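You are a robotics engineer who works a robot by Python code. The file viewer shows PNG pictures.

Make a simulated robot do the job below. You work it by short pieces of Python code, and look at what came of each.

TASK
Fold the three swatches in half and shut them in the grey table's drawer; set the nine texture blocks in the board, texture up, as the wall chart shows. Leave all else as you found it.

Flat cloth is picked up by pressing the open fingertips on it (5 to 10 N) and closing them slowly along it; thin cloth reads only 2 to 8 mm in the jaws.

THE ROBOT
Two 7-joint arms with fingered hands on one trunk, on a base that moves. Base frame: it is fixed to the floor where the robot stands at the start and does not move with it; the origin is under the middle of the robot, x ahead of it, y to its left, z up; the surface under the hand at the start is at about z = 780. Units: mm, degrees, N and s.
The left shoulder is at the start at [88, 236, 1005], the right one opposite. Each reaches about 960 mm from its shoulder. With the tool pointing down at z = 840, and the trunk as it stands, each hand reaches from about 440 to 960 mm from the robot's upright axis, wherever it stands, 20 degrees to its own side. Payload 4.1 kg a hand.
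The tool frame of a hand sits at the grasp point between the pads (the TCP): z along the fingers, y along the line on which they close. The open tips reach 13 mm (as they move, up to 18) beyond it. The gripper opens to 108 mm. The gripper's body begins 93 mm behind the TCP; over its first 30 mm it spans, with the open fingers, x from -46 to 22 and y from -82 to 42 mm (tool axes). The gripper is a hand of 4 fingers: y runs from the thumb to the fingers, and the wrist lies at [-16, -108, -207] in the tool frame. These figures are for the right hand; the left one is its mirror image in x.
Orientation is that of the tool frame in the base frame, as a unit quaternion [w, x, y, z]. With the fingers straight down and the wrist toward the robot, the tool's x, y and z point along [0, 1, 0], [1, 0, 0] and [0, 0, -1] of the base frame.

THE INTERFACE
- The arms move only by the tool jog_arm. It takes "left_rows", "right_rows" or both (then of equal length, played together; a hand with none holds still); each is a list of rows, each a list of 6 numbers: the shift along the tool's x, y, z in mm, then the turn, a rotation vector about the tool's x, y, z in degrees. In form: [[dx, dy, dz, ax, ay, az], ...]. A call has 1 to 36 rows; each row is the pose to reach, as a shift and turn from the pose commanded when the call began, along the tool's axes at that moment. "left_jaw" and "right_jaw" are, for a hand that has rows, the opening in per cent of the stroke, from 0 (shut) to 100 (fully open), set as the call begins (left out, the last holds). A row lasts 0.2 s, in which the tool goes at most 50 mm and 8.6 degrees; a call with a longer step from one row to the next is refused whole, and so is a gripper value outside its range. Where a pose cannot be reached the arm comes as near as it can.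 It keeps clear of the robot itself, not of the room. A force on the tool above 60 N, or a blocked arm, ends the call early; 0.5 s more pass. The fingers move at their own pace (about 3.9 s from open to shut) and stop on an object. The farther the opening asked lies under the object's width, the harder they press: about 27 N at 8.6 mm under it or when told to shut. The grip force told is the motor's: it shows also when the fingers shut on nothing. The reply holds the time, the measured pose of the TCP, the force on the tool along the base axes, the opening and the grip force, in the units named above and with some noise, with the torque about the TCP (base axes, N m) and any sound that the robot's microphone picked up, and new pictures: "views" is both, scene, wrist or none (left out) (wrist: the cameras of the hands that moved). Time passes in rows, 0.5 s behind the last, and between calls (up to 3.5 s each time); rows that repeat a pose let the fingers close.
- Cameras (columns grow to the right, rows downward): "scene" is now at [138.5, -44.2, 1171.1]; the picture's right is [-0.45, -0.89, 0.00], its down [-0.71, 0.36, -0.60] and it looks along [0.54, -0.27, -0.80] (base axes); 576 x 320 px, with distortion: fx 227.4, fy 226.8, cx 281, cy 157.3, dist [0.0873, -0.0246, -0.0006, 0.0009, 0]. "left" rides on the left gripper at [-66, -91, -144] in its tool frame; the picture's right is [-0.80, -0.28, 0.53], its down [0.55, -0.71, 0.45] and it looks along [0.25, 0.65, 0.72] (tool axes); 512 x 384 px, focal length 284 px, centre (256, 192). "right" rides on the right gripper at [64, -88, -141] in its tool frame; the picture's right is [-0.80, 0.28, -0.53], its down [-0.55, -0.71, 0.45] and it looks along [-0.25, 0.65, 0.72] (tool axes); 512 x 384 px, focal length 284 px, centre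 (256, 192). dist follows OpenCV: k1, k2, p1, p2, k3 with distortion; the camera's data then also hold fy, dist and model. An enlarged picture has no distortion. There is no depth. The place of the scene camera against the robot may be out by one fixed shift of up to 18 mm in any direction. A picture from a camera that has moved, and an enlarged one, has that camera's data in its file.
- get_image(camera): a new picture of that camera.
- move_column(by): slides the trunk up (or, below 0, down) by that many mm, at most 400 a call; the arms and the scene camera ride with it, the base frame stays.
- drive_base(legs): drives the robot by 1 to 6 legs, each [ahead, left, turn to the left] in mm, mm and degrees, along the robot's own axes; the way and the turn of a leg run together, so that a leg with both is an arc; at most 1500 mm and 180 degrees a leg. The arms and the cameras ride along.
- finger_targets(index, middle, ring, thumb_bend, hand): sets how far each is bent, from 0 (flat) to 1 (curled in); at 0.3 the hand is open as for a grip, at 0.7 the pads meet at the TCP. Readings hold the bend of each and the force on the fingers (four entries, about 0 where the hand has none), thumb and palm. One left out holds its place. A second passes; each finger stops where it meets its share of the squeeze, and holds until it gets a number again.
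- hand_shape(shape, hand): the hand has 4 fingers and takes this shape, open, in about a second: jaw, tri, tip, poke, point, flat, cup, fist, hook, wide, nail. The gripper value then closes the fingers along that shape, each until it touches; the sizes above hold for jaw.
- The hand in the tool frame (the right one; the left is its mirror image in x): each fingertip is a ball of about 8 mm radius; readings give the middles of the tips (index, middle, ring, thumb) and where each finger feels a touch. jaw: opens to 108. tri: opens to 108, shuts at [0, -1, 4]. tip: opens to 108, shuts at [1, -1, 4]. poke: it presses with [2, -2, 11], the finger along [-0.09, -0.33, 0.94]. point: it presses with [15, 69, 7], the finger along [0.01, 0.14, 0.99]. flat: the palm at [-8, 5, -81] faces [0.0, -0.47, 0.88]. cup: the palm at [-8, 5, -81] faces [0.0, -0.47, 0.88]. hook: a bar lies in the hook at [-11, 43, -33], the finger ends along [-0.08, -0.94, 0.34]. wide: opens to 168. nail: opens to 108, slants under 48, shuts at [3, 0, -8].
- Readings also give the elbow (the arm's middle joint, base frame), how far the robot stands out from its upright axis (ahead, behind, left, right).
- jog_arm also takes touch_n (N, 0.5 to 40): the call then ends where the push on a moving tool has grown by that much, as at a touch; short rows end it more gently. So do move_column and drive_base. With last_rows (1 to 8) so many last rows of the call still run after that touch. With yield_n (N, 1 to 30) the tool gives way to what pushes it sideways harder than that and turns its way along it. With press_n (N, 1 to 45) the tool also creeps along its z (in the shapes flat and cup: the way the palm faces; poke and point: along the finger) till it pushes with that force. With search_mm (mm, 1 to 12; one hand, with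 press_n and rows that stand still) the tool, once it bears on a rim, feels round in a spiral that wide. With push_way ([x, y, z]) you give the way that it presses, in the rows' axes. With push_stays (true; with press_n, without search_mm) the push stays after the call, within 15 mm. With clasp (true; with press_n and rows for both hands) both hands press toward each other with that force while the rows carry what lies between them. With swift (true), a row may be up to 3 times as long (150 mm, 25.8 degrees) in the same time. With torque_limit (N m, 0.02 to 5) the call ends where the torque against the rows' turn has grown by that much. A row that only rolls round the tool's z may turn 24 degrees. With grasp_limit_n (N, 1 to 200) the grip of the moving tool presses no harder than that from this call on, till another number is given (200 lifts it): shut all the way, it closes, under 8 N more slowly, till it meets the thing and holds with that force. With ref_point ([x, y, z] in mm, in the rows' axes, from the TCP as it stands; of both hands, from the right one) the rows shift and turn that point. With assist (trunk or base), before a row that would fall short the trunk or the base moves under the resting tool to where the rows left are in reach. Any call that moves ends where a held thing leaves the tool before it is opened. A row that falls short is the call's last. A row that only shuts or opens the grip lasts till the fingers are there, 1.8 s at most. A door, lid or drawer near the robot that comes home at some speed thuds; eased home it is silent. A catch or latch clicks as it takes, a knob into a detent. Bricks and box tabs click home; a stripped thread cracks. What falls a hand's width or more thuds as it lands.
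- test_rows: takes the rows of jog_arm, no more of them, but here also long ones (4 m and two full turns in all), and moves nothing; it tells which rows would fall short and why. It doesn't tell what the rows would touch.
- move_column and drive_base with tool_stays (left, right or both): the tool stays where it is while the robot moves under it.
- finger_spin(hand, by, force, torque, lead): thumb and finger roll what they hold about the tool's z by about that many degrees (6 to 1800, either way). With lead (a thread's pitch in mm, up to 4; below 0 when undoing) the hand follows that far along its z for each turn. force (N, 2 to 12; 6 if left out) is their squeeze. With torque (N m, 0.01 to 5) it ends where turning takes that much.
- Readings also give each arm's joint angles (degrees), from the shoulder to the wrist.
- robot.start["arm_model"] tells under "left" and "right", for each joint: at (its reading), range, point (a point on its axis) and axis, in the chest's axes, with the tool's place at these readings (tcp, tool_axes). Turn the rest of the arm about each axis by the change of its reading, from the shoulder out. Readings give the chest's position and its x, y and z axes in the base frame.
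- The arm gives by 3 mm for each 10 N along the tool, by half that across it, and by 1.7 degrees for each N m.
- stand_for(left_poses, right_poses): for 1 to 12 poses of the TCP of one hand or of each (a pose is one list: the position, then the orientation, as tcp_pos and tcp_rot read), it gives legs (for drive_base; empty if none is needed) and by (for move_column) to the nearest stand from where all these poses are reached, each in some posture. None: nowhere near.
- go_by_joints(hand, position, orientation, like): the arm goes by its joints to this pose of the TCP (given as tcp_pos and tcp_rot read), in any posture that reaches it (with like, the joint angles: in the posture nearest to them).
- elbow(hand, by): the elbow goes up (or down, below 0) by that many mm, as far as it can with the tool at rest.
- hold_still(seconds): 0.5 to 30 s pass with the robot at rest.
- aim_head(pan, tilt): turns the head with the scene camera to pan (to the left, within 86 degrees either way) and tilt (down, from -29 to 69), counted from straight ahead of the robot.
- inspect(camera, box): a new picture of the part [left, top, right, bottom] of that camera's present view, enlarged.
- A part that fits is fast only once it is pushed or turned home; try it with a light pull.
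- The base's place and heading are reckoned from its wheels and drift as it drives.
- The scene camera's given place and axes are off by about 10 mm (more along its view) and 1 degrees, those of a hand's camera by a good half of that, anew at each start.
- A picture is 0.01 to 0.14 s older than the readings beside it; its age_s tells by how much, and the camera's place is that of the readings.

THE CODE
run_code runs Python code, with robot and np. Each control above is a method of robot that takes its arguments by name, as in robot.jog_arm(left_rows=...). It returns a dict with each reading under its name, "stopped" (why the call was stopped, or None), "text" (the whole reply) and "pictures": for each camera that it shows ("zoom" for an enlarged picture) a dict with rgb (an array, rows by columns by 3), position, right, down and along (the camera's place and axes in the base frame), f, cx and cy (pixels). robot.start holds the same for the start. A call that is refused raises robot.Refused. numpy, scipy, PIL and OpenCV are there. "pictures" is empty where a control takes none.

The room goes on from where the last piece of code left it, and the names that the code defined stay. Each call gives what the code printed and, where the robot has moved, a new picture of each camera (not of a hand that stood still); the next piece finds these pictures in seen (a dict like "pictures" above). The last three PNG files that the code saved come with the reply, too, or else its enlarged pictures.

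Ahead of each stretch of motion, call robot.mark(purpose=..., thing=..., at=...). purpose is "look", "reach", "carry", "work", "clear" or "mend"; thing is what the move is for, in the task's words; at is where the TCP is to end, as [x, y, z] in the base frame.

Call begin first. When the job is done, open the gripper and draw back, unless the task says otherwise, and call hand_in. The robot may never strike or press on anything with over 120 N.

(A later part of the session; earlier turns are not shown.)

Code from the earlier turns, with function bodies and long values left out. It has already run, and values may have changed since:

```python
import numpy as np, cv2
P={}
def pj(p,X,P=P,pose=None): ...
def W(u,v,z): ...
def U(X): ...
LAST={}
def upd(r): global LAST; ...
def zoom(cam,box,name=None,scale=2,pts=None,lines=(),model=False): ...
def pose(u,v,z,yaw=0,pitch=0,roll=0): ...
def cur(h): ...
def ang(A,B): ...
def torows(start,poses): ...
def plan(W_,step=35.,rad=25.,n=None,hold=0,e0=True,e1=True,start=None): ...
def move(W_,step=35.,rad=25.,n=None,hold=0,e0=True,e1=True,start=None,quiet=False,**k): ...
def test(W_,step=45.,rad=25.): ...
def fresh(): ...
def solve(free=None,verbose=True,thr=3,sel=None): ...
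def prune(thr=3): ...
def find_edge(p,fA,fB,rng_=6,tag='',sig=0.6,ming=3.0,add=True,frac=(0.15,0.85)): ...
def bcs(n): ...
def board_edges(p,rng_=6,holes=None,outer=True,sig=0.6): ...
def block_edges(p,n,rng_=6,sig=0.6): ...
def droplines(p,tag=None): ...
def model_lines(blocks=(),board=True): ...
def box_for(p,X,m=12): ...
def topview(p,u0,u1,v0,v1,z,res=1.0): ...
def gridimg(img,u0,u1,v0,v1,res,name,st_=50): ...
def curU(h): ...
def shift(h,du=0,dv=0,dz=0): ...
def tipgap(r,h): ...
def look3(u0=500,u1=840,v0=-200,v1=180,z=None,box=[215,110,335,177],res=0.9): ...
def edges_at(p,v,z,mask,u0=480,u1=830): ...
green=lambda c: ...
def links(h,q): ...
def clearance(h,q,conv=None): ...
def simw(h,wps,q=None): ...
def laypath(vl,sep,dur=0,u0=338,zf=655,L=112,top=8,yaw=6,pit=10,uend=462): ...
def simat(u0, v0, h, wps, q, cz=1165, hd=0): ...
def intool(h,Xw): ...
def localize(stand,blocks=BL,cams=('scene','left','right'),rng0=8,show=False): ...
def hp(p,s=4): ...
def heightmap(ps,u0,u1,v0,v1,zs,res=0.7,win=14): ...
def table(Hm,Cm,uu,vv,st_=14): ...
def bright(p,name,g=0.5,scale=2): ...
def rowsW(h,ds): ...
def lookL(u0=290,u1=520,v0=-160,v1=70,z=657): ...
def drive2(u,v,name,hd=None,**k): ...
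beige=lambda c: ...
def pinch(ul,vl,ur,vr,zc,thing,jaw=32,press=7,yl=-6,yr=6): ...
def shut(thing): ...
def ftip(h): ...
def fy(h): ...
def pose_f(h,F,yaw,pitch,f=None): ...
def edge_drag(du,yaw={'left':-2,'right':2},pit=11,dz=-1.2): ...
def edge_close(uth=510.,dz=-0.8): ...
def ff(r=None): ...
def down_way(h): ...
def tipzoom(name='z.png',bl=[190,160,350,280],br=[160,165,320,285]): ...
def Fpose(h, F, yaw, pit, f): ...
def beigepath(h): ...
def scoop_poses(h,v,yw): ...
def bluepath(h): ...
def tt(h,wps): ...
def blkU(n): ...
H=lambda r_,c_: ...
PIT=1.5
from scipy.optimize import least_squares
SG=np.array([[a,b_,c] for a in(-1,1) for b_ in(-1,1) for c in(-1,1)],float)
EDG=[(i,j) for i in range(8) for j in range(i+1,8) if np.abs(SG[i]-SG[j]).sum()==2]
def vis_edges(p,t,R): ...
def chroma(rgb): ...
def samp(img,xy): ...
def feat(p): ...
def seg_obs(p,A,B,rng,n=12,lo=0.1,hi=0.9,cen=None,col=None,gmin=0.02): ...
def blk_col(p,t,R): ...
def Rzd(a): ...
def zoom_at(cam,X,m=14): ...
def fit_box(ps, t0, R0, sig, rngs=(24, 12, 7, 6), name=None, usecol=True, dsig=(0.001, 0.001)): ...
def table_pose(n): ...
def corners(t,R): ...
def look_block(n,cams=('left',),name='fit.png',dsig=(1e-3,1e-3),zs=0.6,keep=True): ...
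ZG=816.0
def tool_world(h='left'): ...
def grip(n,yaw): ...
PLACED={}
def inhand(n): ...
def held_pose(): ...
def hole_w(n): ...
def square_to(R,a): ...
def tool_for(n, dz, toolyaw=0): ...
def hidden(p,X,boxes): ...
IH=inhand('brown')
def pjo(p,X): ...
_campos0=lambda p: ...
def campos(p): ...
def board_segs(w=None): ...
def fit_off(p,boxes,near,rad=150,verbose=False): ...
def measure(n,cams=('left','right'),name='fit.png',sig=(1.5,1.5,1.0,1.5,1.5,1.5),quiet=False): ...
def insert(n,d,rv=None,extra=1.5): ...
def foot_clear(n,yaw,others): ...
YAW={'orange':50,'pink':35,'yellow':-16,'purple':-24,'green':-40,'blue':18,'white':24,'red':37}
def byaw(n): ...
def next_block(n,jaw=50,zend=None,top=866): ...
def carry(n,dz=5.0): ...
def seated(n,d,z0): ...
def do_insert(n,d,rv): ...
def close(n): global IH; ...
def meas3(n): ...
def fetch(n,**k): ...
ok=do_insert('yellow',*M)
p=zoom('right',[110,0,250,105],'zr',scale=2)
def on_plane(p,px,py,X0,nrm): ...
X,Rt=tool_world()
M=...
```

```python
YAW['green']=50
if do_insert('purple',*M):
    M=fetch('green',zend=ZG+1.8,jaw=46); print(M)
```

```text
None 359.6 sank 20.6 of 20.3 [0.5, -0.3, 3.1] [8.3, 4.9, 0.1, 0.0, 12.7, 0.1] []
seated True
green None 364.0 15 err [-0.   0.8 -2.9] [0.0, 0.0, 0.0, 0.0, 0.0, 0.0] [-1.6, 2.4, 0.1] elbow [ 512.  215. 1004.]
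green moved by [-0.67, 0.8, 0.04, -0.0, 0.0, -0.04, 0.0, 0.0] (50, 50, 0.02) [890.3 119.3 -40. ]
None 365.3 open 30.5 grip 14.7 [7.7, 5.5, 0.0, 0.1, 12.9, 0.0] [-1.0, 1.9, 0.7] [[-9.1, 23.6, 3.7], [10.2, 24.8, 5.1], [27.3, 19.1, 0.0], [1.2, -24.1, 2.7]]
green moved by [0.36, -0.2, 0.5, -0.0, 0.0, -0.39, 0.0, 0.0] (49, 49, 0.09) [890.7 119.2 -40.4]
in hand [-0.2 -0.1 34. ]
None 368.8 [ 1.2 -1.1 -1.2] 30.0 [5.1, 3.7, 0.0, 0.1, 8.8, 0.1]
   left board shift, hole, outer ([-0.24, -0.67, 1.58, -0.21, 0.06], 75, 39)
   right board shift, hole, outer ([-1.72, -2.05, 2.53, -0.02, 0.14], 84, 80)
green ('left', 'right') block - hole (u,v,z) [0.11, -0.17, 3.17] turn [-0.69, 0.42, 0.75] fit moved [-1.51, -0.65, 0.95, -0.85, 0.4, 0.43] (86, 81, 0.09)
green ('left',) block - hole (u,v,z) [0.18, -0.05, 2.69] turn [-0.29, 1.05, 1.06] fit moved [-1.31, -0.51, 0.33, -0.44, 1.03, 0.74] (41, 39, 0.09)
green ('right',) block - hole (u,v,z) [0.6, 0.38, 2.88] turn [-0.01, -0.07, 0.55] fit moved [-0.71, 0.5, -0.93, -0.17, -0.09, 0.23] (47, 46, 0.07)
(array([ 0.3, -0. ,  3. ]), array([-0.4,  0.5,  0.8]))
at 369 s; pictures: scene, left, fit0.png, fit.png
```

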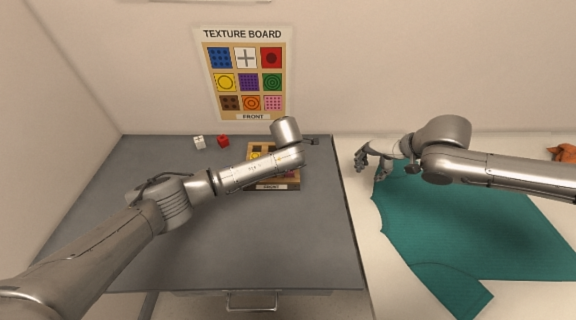

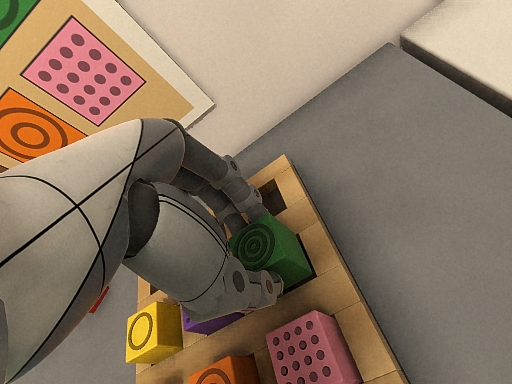

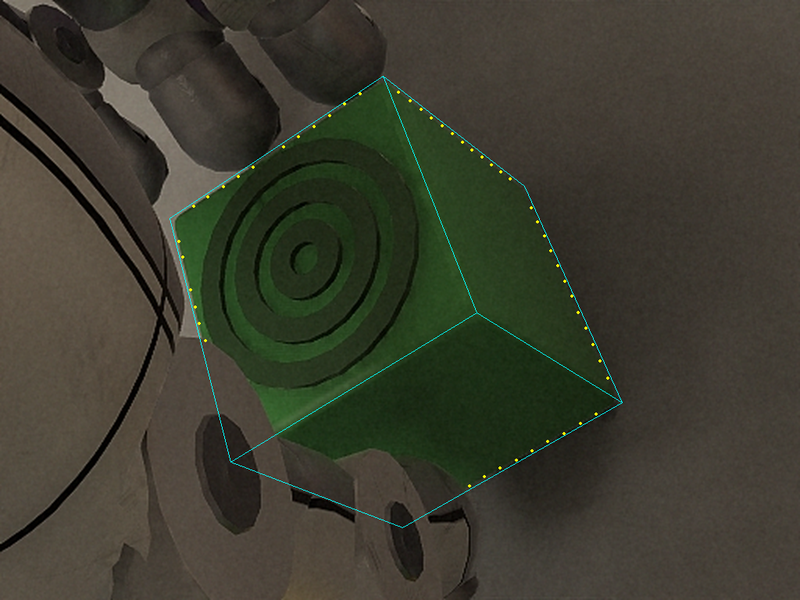

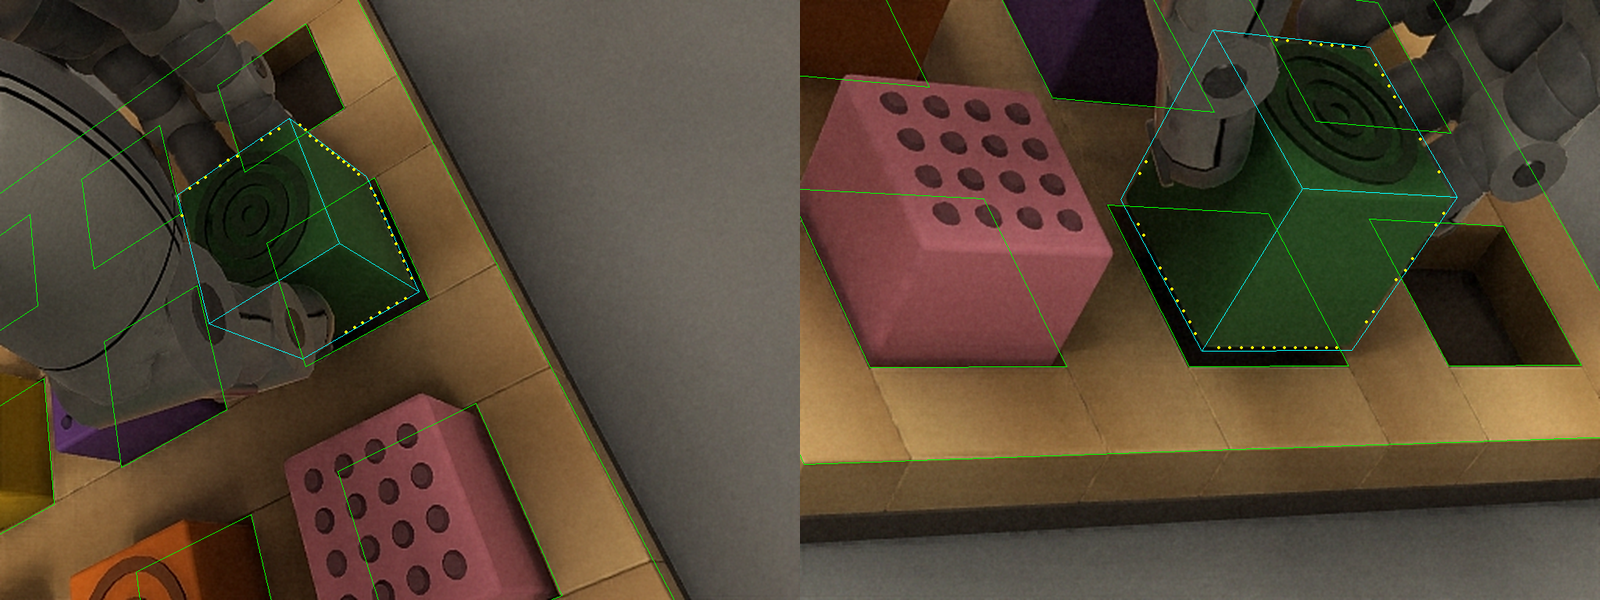

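```python
def close(n):
    global IH
    o=inhand(n)[0]; row=[float(np.clip(o[0],-4,4)),float(np.clip(o[1]+0.5,-4,4)),0,0,0,0]
    r=robot.jog_arm(left_rows=[row]*4,left_jaw=21); upd(r)
    print(r['stopped'],r['t'],'open',r['left_opening'],'grip',r['left_finger_force'],r['left_finger forces'],r['left_ft_force'],r['left_fingertips'])
    look_block(n,name=None); IH=inhand(n); print('in hand',np.round(IH[0],2))
    return r
if do_insert('green',*M):
    M=fetch('blue',zend=ZG+1.8,jaw=46); print(M)
```

```text
None 370.7 sank 17.7 of 17.1 [-1.5, 0.1, 1.4] [5.2, 3.8, 0.1, 0.0, 8.8, 0.1] []
seated True
blue None 374.7 13 err [-0.9 -0.2 -0.2] [0.1, 0.0, 0.0, 0.0, 0.0, 0.0] [1.1, 3.2, 1.0] elbow [ 534.  187. 1002.]
blue moved by [-0.43, -0.36, -0.13, 0.0, -0.0, -0.18, -0.0, -0.0] (32, 32, 0.03) [885.1 -32.4  18.3]
None 376.6 open 30.5 grip 15.8 [8.9, 5.2, 0.0, 0.0, 14.3, 0.0] [1.1, 3.1, 0.7] [[-9.2, 22.4, 3.9], [8.7, 23.5, 5.4], [27.5, 18.2, -0.1], [1.1, -21.7, 3.0]]
blue moved by [0.49, -0.53, 0.24, -0.0, 0.0, -0.49, 0.0, 0.0] (36, 36, 0.06) [885.7 -32.9  17.8]
in hand [-0.8  0.  36.3]
None 378.9 [ 0.8  0.1 -0.6] 30.0 [8.4, 5.7, 0.0, 0.1, 14.1, 0.0]
   left board shift, hole, outer ([-0.16, 0.26, 1.36, -0.04, 0.21], 70, 52)
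   right board shift, hole, outer ([-1.46, -2.54, 2.65, -0.14, 0.2], 47, 41)
blue ('left', 'right') block - hole (u,v,z) [0.21, 0.54, 3.9] turn [0.37, 0.32, 0.02] fit moved [-0.82, -0.17, 0.85, 0.38, 0.08, -0.37] (82, 78, 0.08)
blue ('left',) block - hole (u,v,z) [0.49, 0.72, 3.2] turn [0.5, 1.05, 0.15] fit moved [-0.55, -0.03, 0.16, 0.51, 0.82, -0.24] (29, 29, 0.03)
blue ('right',) block - hole (u,v,z) [0.5, 1.2, 3.55] turn [0.33, 0.39, 0.44] fit moved [-0.29, 0.19, -0.86, 0.35, 0.15, 0.05] (49, 45, 0.11)
(array([0.4, 0.8, 3.6]), array([0.4, 0.5, 0.2]))
at 379 s; pictures: scene, left, fit0.png, fit.png
```

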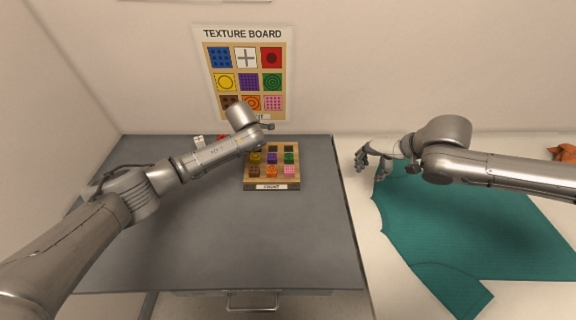

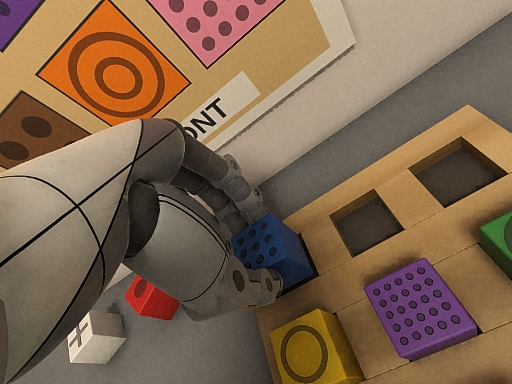

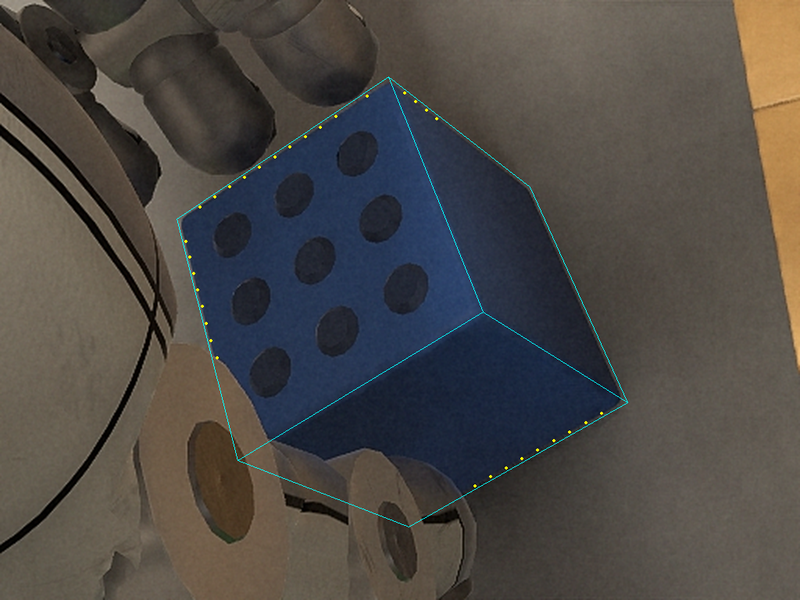

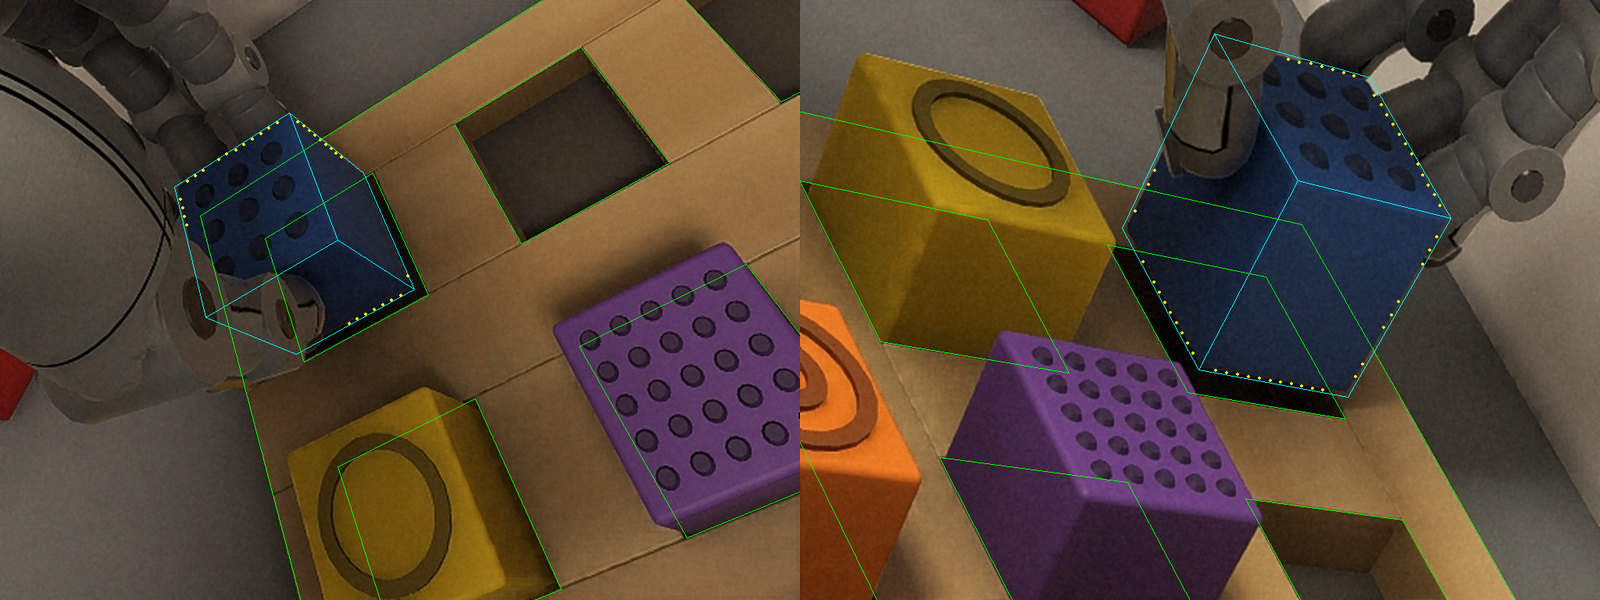

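```python
ok=do_insert('blue',*M)
pa=zoom('left',[310,0,410,75],'za',scale=2); pb=zoom('right',[280,40,380,115],'zb',scale=2)
```

```text
None 380.8 sank 18.1 of 17.7 [0.5, 0.6, 3.8] [8.7, 5.7, 0.0, 0.1, 14.3, 0.0] []
seated True
at 381 s; pictures: scene, left, za.png, zb.png
```

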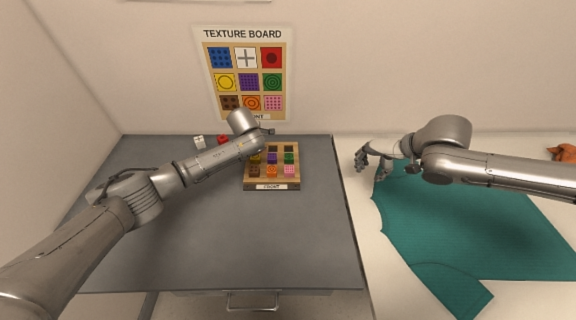

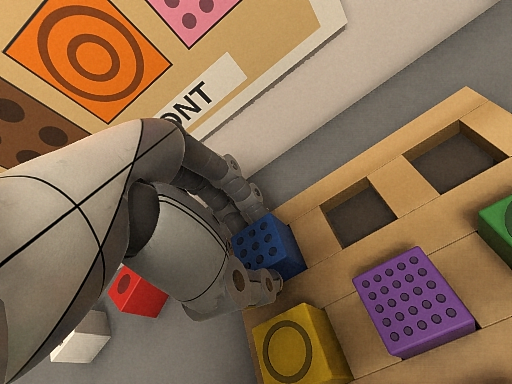

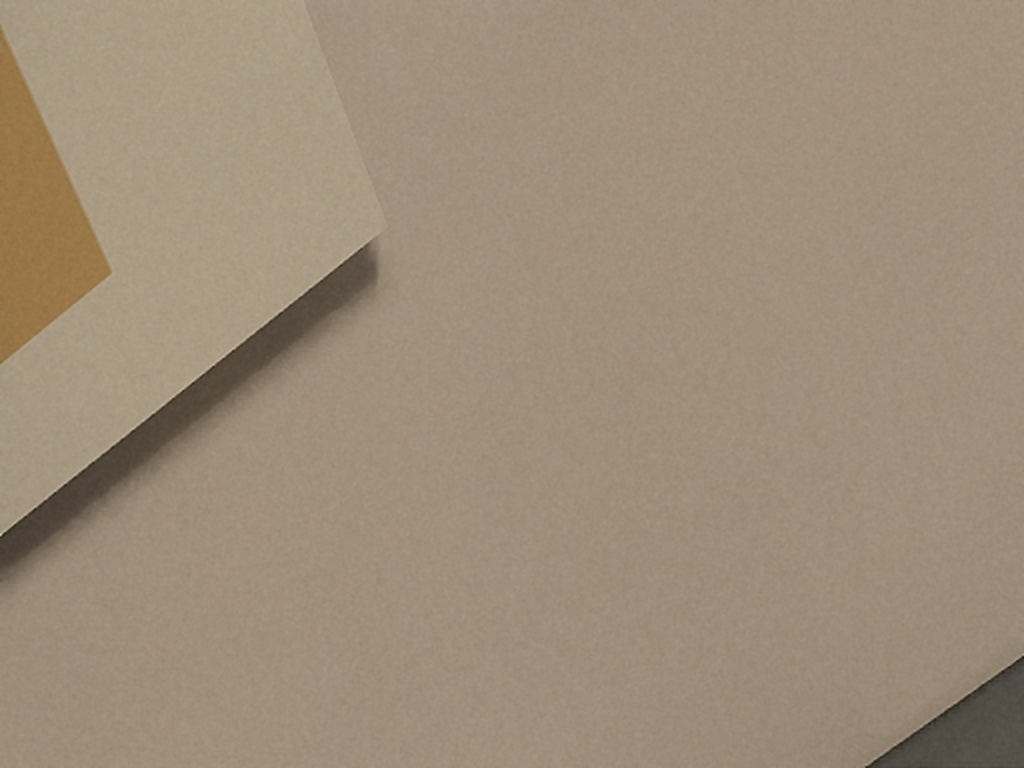

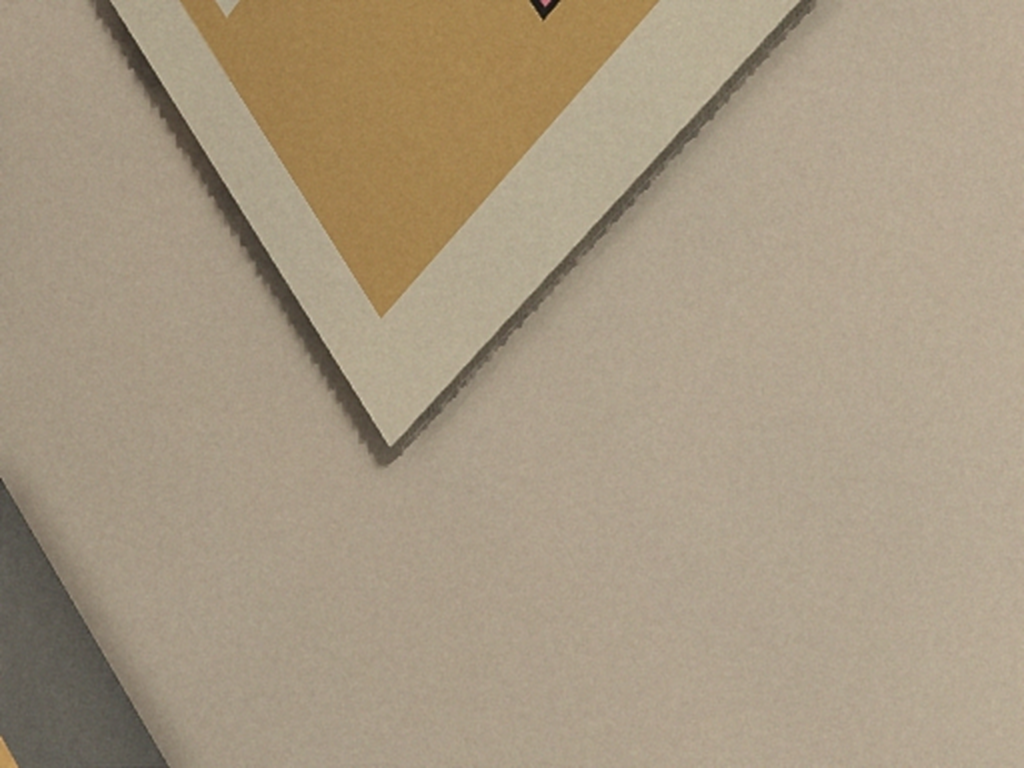

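```python
def tri2(obsl):
    f=lambda a:np.concatenate([pj(p,a[None],P)[0]-[x/2-0.5,y/2-0.5] for p,x,y in obsl])
    s=least_squares(f,W(1115,-250,850)); return np.round(U(s.x),1),np.round(s.fun,1)
print(tri2([(pa,385,229),(pb,391,446)])); print(tri2([(pa,111,271),(pb,382,318)]))
for p_,x,y in [(pa,866,767),(pa,1023,657),(pb,0,480),(pb,168,767)]:
    print(np.round(U(on_plane(p_,x,y,W(1115,-200,781.3),np.array([0,0,1.]))),1))
ps_=zoom('scene',[205,100,265,140],'zs',scale=2)
for n in ['white','red']: print(n,np.round(blkU(n),1))
```

```text
(array([1116.2, -257. ,  850.2]), array([-1. , -1.5, -3.9,  1.8]))
(array([1116.2, -239.3,  861.1]), array([-0.9, -1.2, -3.2,  1.6]))
[1114.6 -277.5  781.3]
[1114.4 -291.7  781.3]
[1116.6 -199.5  781.3]
[1116.4 -268.7  781.3]
white [1046.8  114.8   23.7]
red [1053.3   22.4   38.4]
at 381 s; pictures: zs.png
```

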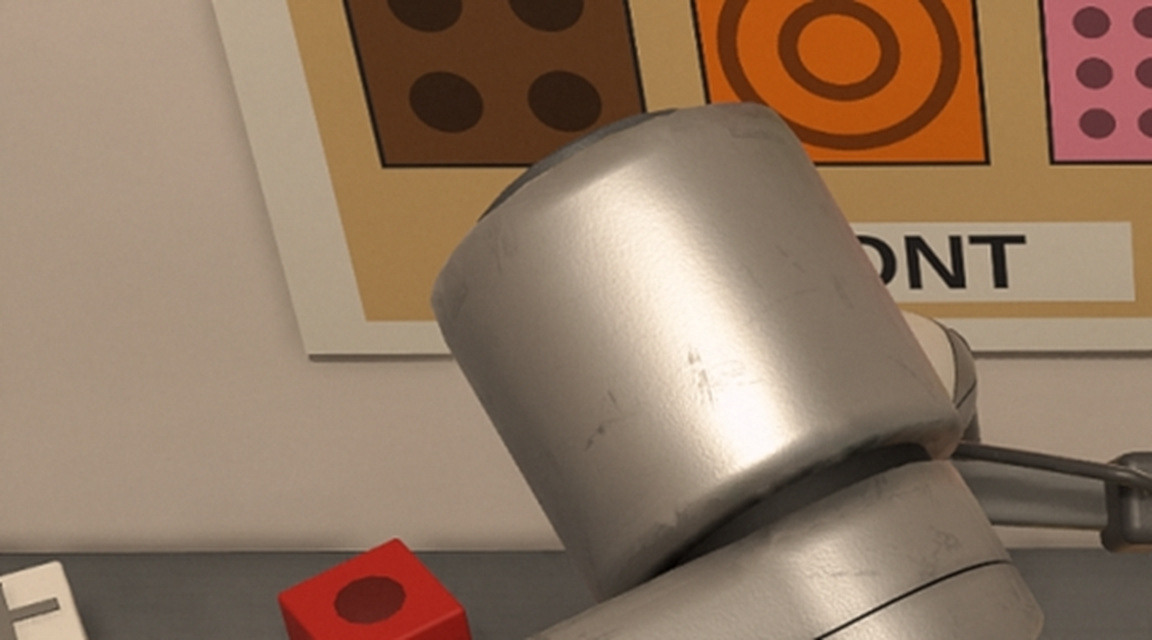

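```python
def next_block(n,jaw=46,zend=None,top=866,off=(0,0)):
    b=blkU(n); y=byaw(n); X,Rt=cur('left'); c=curU('left'); zend=zend or ZG
    robot.mark(purpose='reach',thing=f'{n} texture block',at=list(map(float,W(b[0],b[1],ZG))))
    u_,v_=b[0]+off[0],b[1]+off[1]
    wps=[(X+[0,0,top-c[2]],Rt),pose(u_-1.0*(off[0]!=0),v_,top,y,PIT),pose(u_,v_,zend,y,PIT)]
    rows=plan({'left':wps},step=34,rad=17)['left_rows']
    rows=[[0]*6]*2+[list(a) for a in rows]
    r=robot.jog_arm(left_rows=rows,left_jaw=jaw); upd(r)
    print(n,r['stopped'],r['t'],len(rows),'err',np.round(curU('left')-[u_,v_,zend],1),r['left_finger forces'],r['left_ft_force'],'elbow',np.round(U(np.array(r['left_elbow']))))
    return r
if ok:
    M=fetch('white',zend=ZG+1.0,jaw=46,off=(-1.8,0)); print(M)
```

```text
white None 385.4 14 err [ 0.4  0.4 -0.3] [0.1, 0.1, 0.0, 0.0, 0.0, 0.1] [0.8, 0.9, 1.7] elbow [ 603.  158. 1067.]
white moved by [0.19, 0.07, 0.45, -0.0, 0.0, -0.22, 0.0, 0.0] (63, 59, 0.06) [1047.   114.9   23.5]
None 386.7 open 30.7 grip 15.9 [9.3, 5.5, 0.0, 0.0, 14.7, 0.0] [0.2, 1.5, 1.3] [[-8.8, 22.4, 3.9], [8.5, 24.3, 4.0], [26.4, 16.5, 0.1], [1.2, -22.5, 3.4]]
white moved by [-0.53, -1.31, 0.55, -0.0, 0.0, -1.63, 0.0, 0.0] (54, 51, 0.05) [1046.6  113.5   21.8]
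in hand [-0.  -0.4 34.8]
None 389.8 [ 0.1 -0.3  0.9] 29.0 [9.2, 5.7, 0.1, 0.0, 15.0, 0.1]
   left board shift, hole, outer ([-0.58, -0.15, 1.85, -0.09, 0.07], 76, 60)
   right board shift, hole, outer ([-1.95, -2.7, 2.89, -0.09, 0.06], 56, 45)
white ('left', 'right') block - hole (u,v,z) [-0.77, -0.17, 5.18] turn [-0.74, 0.34, 0.02] fit moved [-1.59, -0.92, 1.12, -0.83, 0.03, -0.16] (110, 106, 0.16)
white ('left',) block - hole (u,v,z) [-0.62, -0.35, 5.02] turn [-0.81, 0.74, 0.01] fit moved [-1.46, -1.12, 0.94, -0.9, 0.44, -0.17] (52, 49, 0.06)
white ('right',) block - hole (u,v,z) [-0.66, 0.15, 5.15] turn [-0.38, -0.07, 0.11] fit moved [-0.86, -0.46, -0.76, -0.47, -0.38, -0.07] (58, 58, 0.04)
(array([-0.7, -0.1,  5.1]), array([-0.7,  0.3,  0. ]))
at 390 s; pictures: scene, left, fit0.png, fit.png
```

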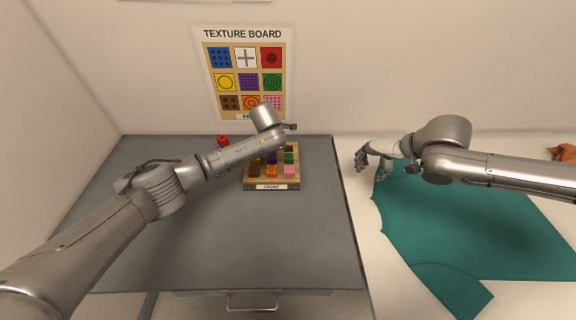

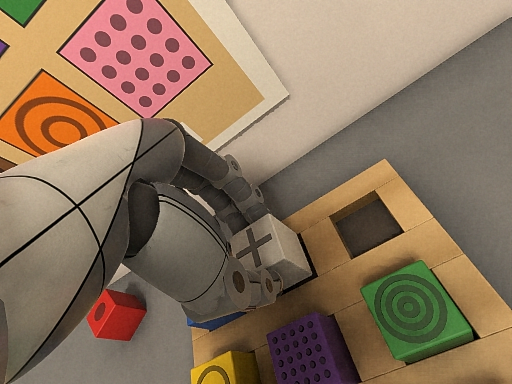

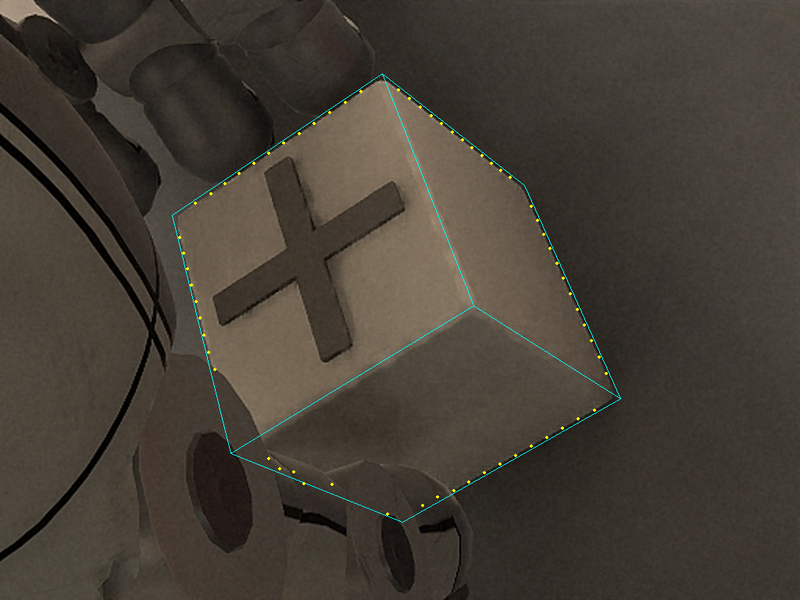

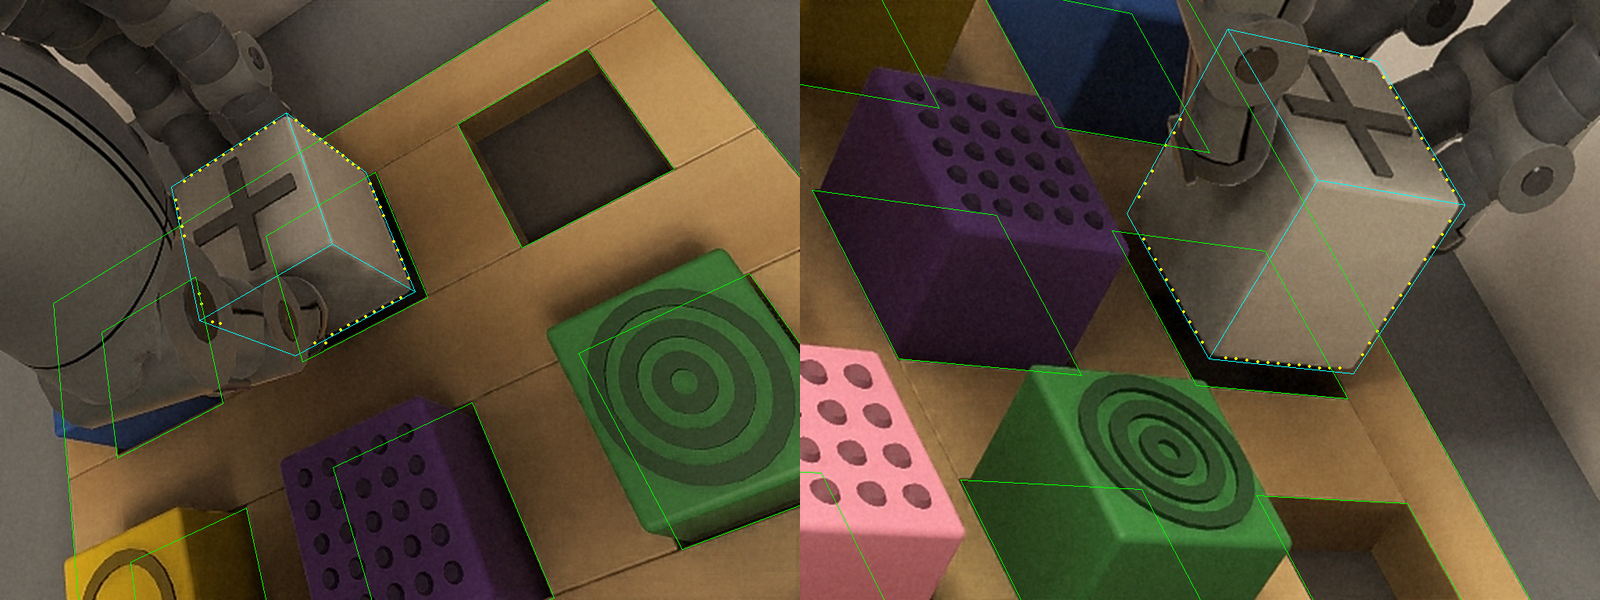

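```python
if do_insert('white',*M):
    M=fetch('red',zend=ZG+1.0,jaw=46,off=(-2.6,0.5)); print(M)
```

```text
None 391.4 sank 19.4 of 19.2 [-0.4, 0.3, 3.0] [9.2, 6.2, 0.1, 0.0, 16.1, 0.0] []
seated True
red None 395.9 14 err [ 0.4  0.2 -1.2] [0.0, 0.0, 0.0, 0.1, 0.1, 0.0] [-1.8, 2.0, -0.2] elbow [ 629.   72. 1064.]
red moved by [0.58, -0.4, -0.01, -0.0, 0.0, -0.15, -0.0, 0.0] (59, 58, 0.04) [1054.    22.    38.2]
None 397.8 open 30.7 grip 16.0 [8.3, 5.2, 0.0, 0.0, 13.6, 0.0] [-1.2, 1.2, -1.3] [[-9.2, 21.2, 3.3], [9.0, 22.6, 4.4], [26.8, 17.2, 0.2], [0.8, -24.6, 3.1]]
red moved by [0.12, -0.22, 0.16, -0.0, -0.0, -0.57, 0.0, 0.0] (50, 49, 0.03) [1054.1   21.8   37.7]
in hand [-0.2 -1.  34.2]
None 401.0 [-0.9  0.  -0.3] 30.5 [8.5, 5.3, 0.0, 0.0, 13.7, 0.0]
   left board shift, hole, outer ([0.11, -0.62, 1.55, -0.14, -0.09], 51, 40)
   right board shift, hole, outer ([-1.06, -1.67, 2.01, 0.07, 0.3], 57, 54)
red ('left', 'right') block - hole (u,v,z) [-1.82, 0.64, 4.37] turn [-0.22, 0.12, 0.16] fit moved [-1.1, -0.87, 1.2, -0.24, 0.29, 0.23] (92, 89, 0.1)
red ('left',) block - hole (u,v,z) [-1.42, 0.85, 3.39] turn [-0.4, 1.02, -0.04] fit moved [-0.73, -0.75, 0.24, -0.42, 1.19, 0.03] (41, 40, 0.1)
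red ('right',) block - hole (u,v,z) [-1.73, 0.76, 4.39] turn [-0.1, -0.01, 0.05] fit moved [-1.11, -0.13, -0.32, -0.12, 0.16, 0.12] (42, 40, 0.08)
(array([-1.7,  0.7,  4.1]), array([-0.2,  0.3,  0.1]))
at 401 s; pictures: scene, left, fit0.png, fit.png
```

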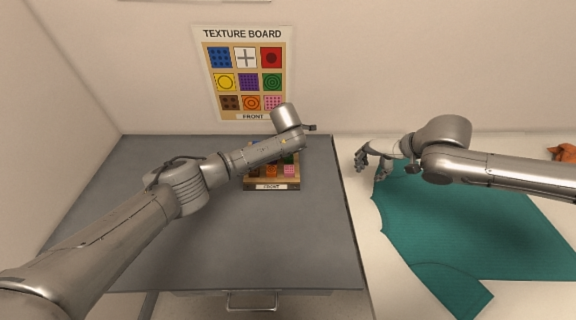

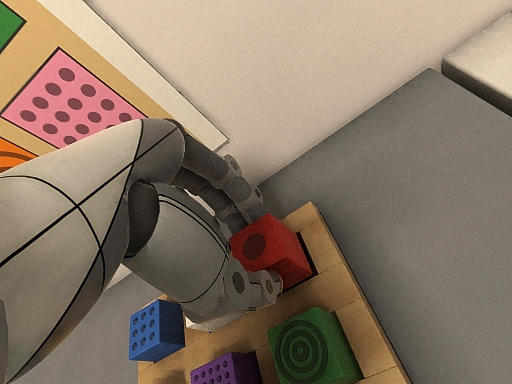

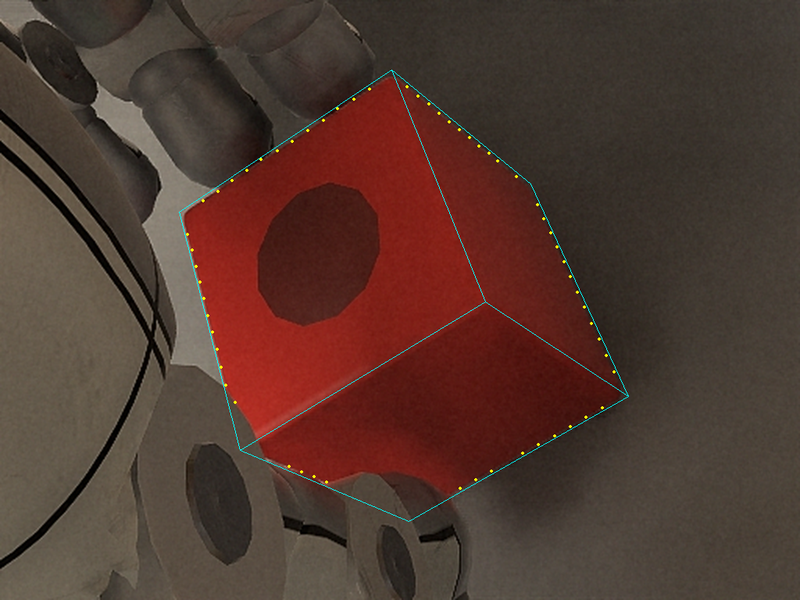

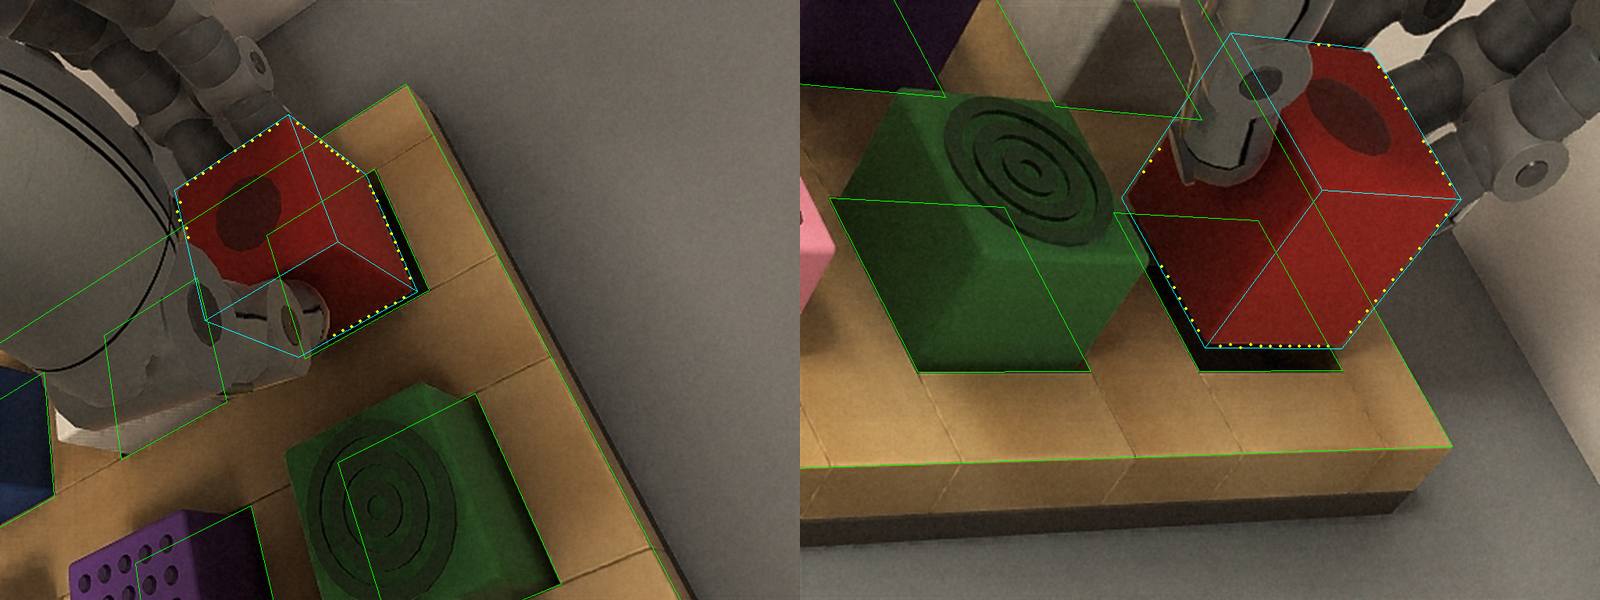

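```python
if do_insert('red',*M):
    X,Rt=cur('left'); c=curU('left')
    robot.mark(purpose='clear',thing='texture board',at=list(map(float,W(740,-40,930))))
    rows=plan({'left':[(X+[0,0,880-c[2]],Rt),pose(740,-40,930,-8,PIT)]},step=38,rad=20)['left_rows']
    r=robot.jog_arm(left_rows=[[0]*6]*2+[list(a) for a in rows],left_jaw=46); upd(r)
    print(r['stopped'],r['t'],curU('left'),r['left_opening'],r['right_opening'])
    for n in PLACED:
        t0,R0=PLACED[n]; pp=[]
        for cam in ['scene','right','left']:
            p0=robot.get_image(camera=cam); upd(p0); q=pj(p0['pictures'][cam],corners(t0,R0),P)
            Hh,Ww=p0['pictures'][cam]['rgb'].shape[:2]
            if q.min()>0 and q[:,0].max()<Ww and q[:,1].max()<Hh: pp.append(cam)
        print(n,pp)
    L=[]
    for n,(t0,R0) in PLACED.items():
        k=corners(t0,R0); L+=[(k[i],k[j]) for i,j in EDG if SG[i][2]>0 and SG[j][2]>0]
    zoom('scene',[225,128,335,198],'zs',scale=2,lines=L); zoom('right',[90,0,290,150],'zr',scale=2,lines=L)
```

```text
None 402.9 sank 18.4 of 18.2 [-2.0, 1.4, 3.6] [8.4, 5.4, 0.0, 0.1, 14.5, 0.0] []
seated True
None 408.0 [740.5 -39.7 929.1] 48.2 37.7
brown ['scene', 'left']
orange ['scene', 'right', 'left']
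pink ['scene', 'right', 'left']
yellow ['scene', 'right', 'left']
purple ['scene', 'right', 'left']
green ['scene', 'right', 'left']
blue ['scene', 'right', 'left']
white ['scene', 'right', 'left']
red ['scene', 'right', 'left']
at 408 s; pictures: scene, left, zs.png, zr.png
```

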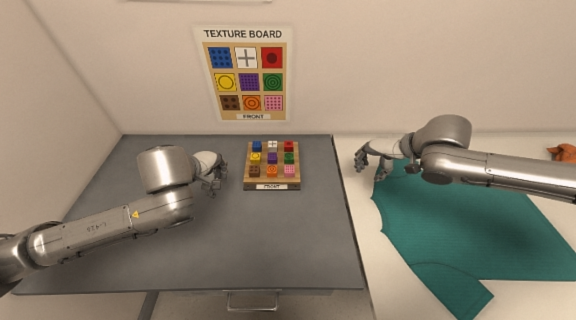

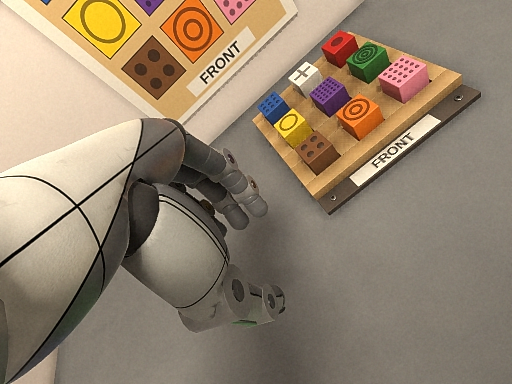

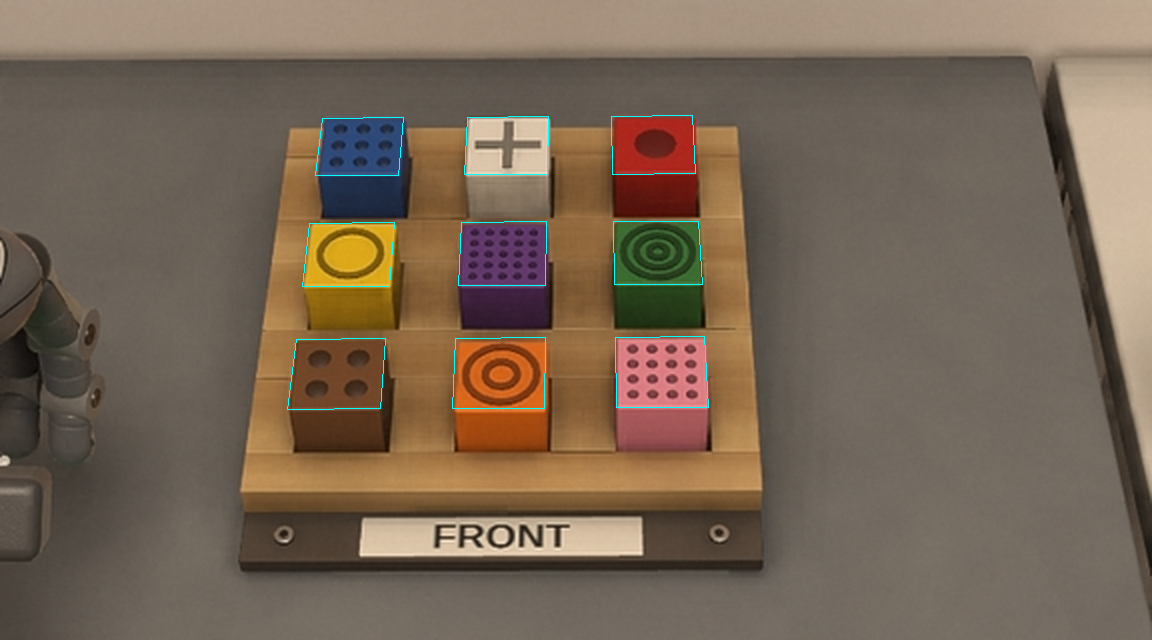

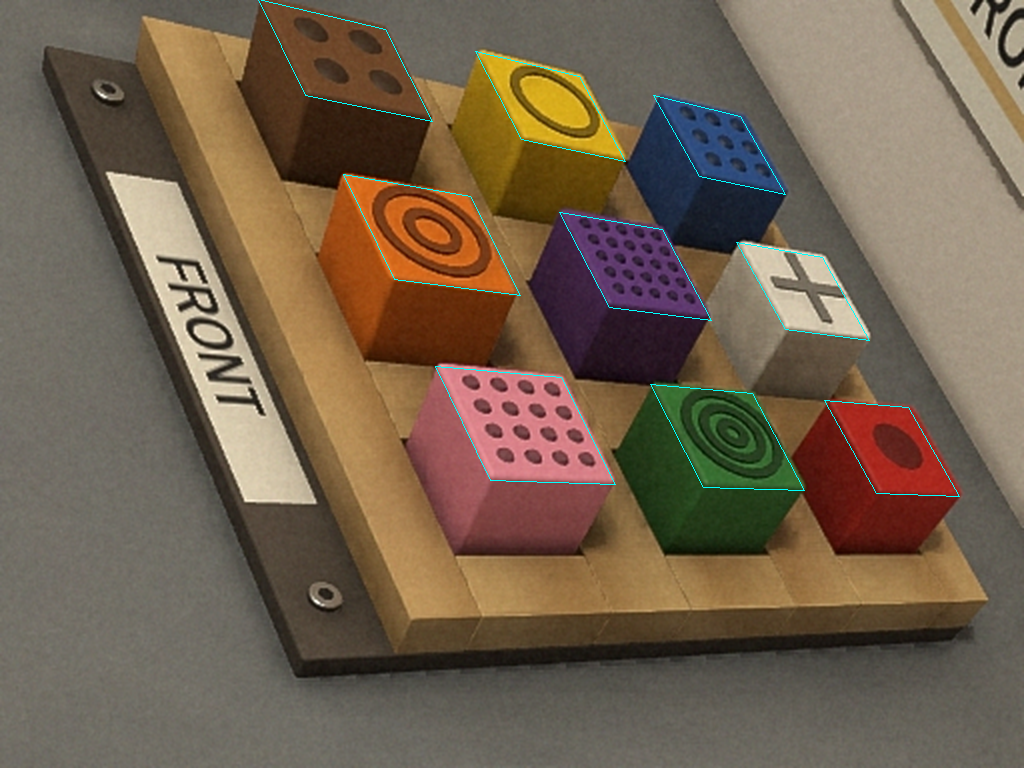

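```python
pz=zoom('scene',[200,270,310,320],'zs',scale=2,lines=[(W(488.5,-66,678),W(488.5,-206,678)),(W(529.6,-66,678),W(488.5,-66,678)),(W(529.6,-206,678),W(488.5,-206,678))])
print(LAST['stops so far'],LAST['left_ft_force'],LAST['right_ft_force'])
```

```text
1 [-0.3, 0.7, -0.2] [-1.9, -2.1, 0.4]
at 408 s; pictures: zs.png
```

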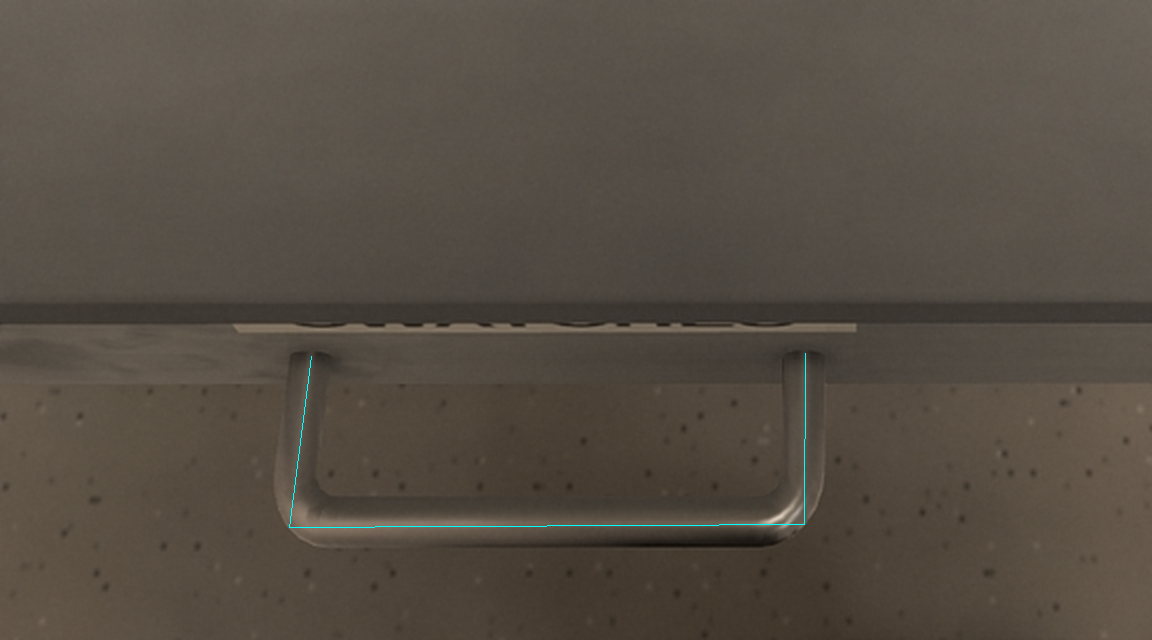

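Request:
hand_in()

```text
Handed in.
```

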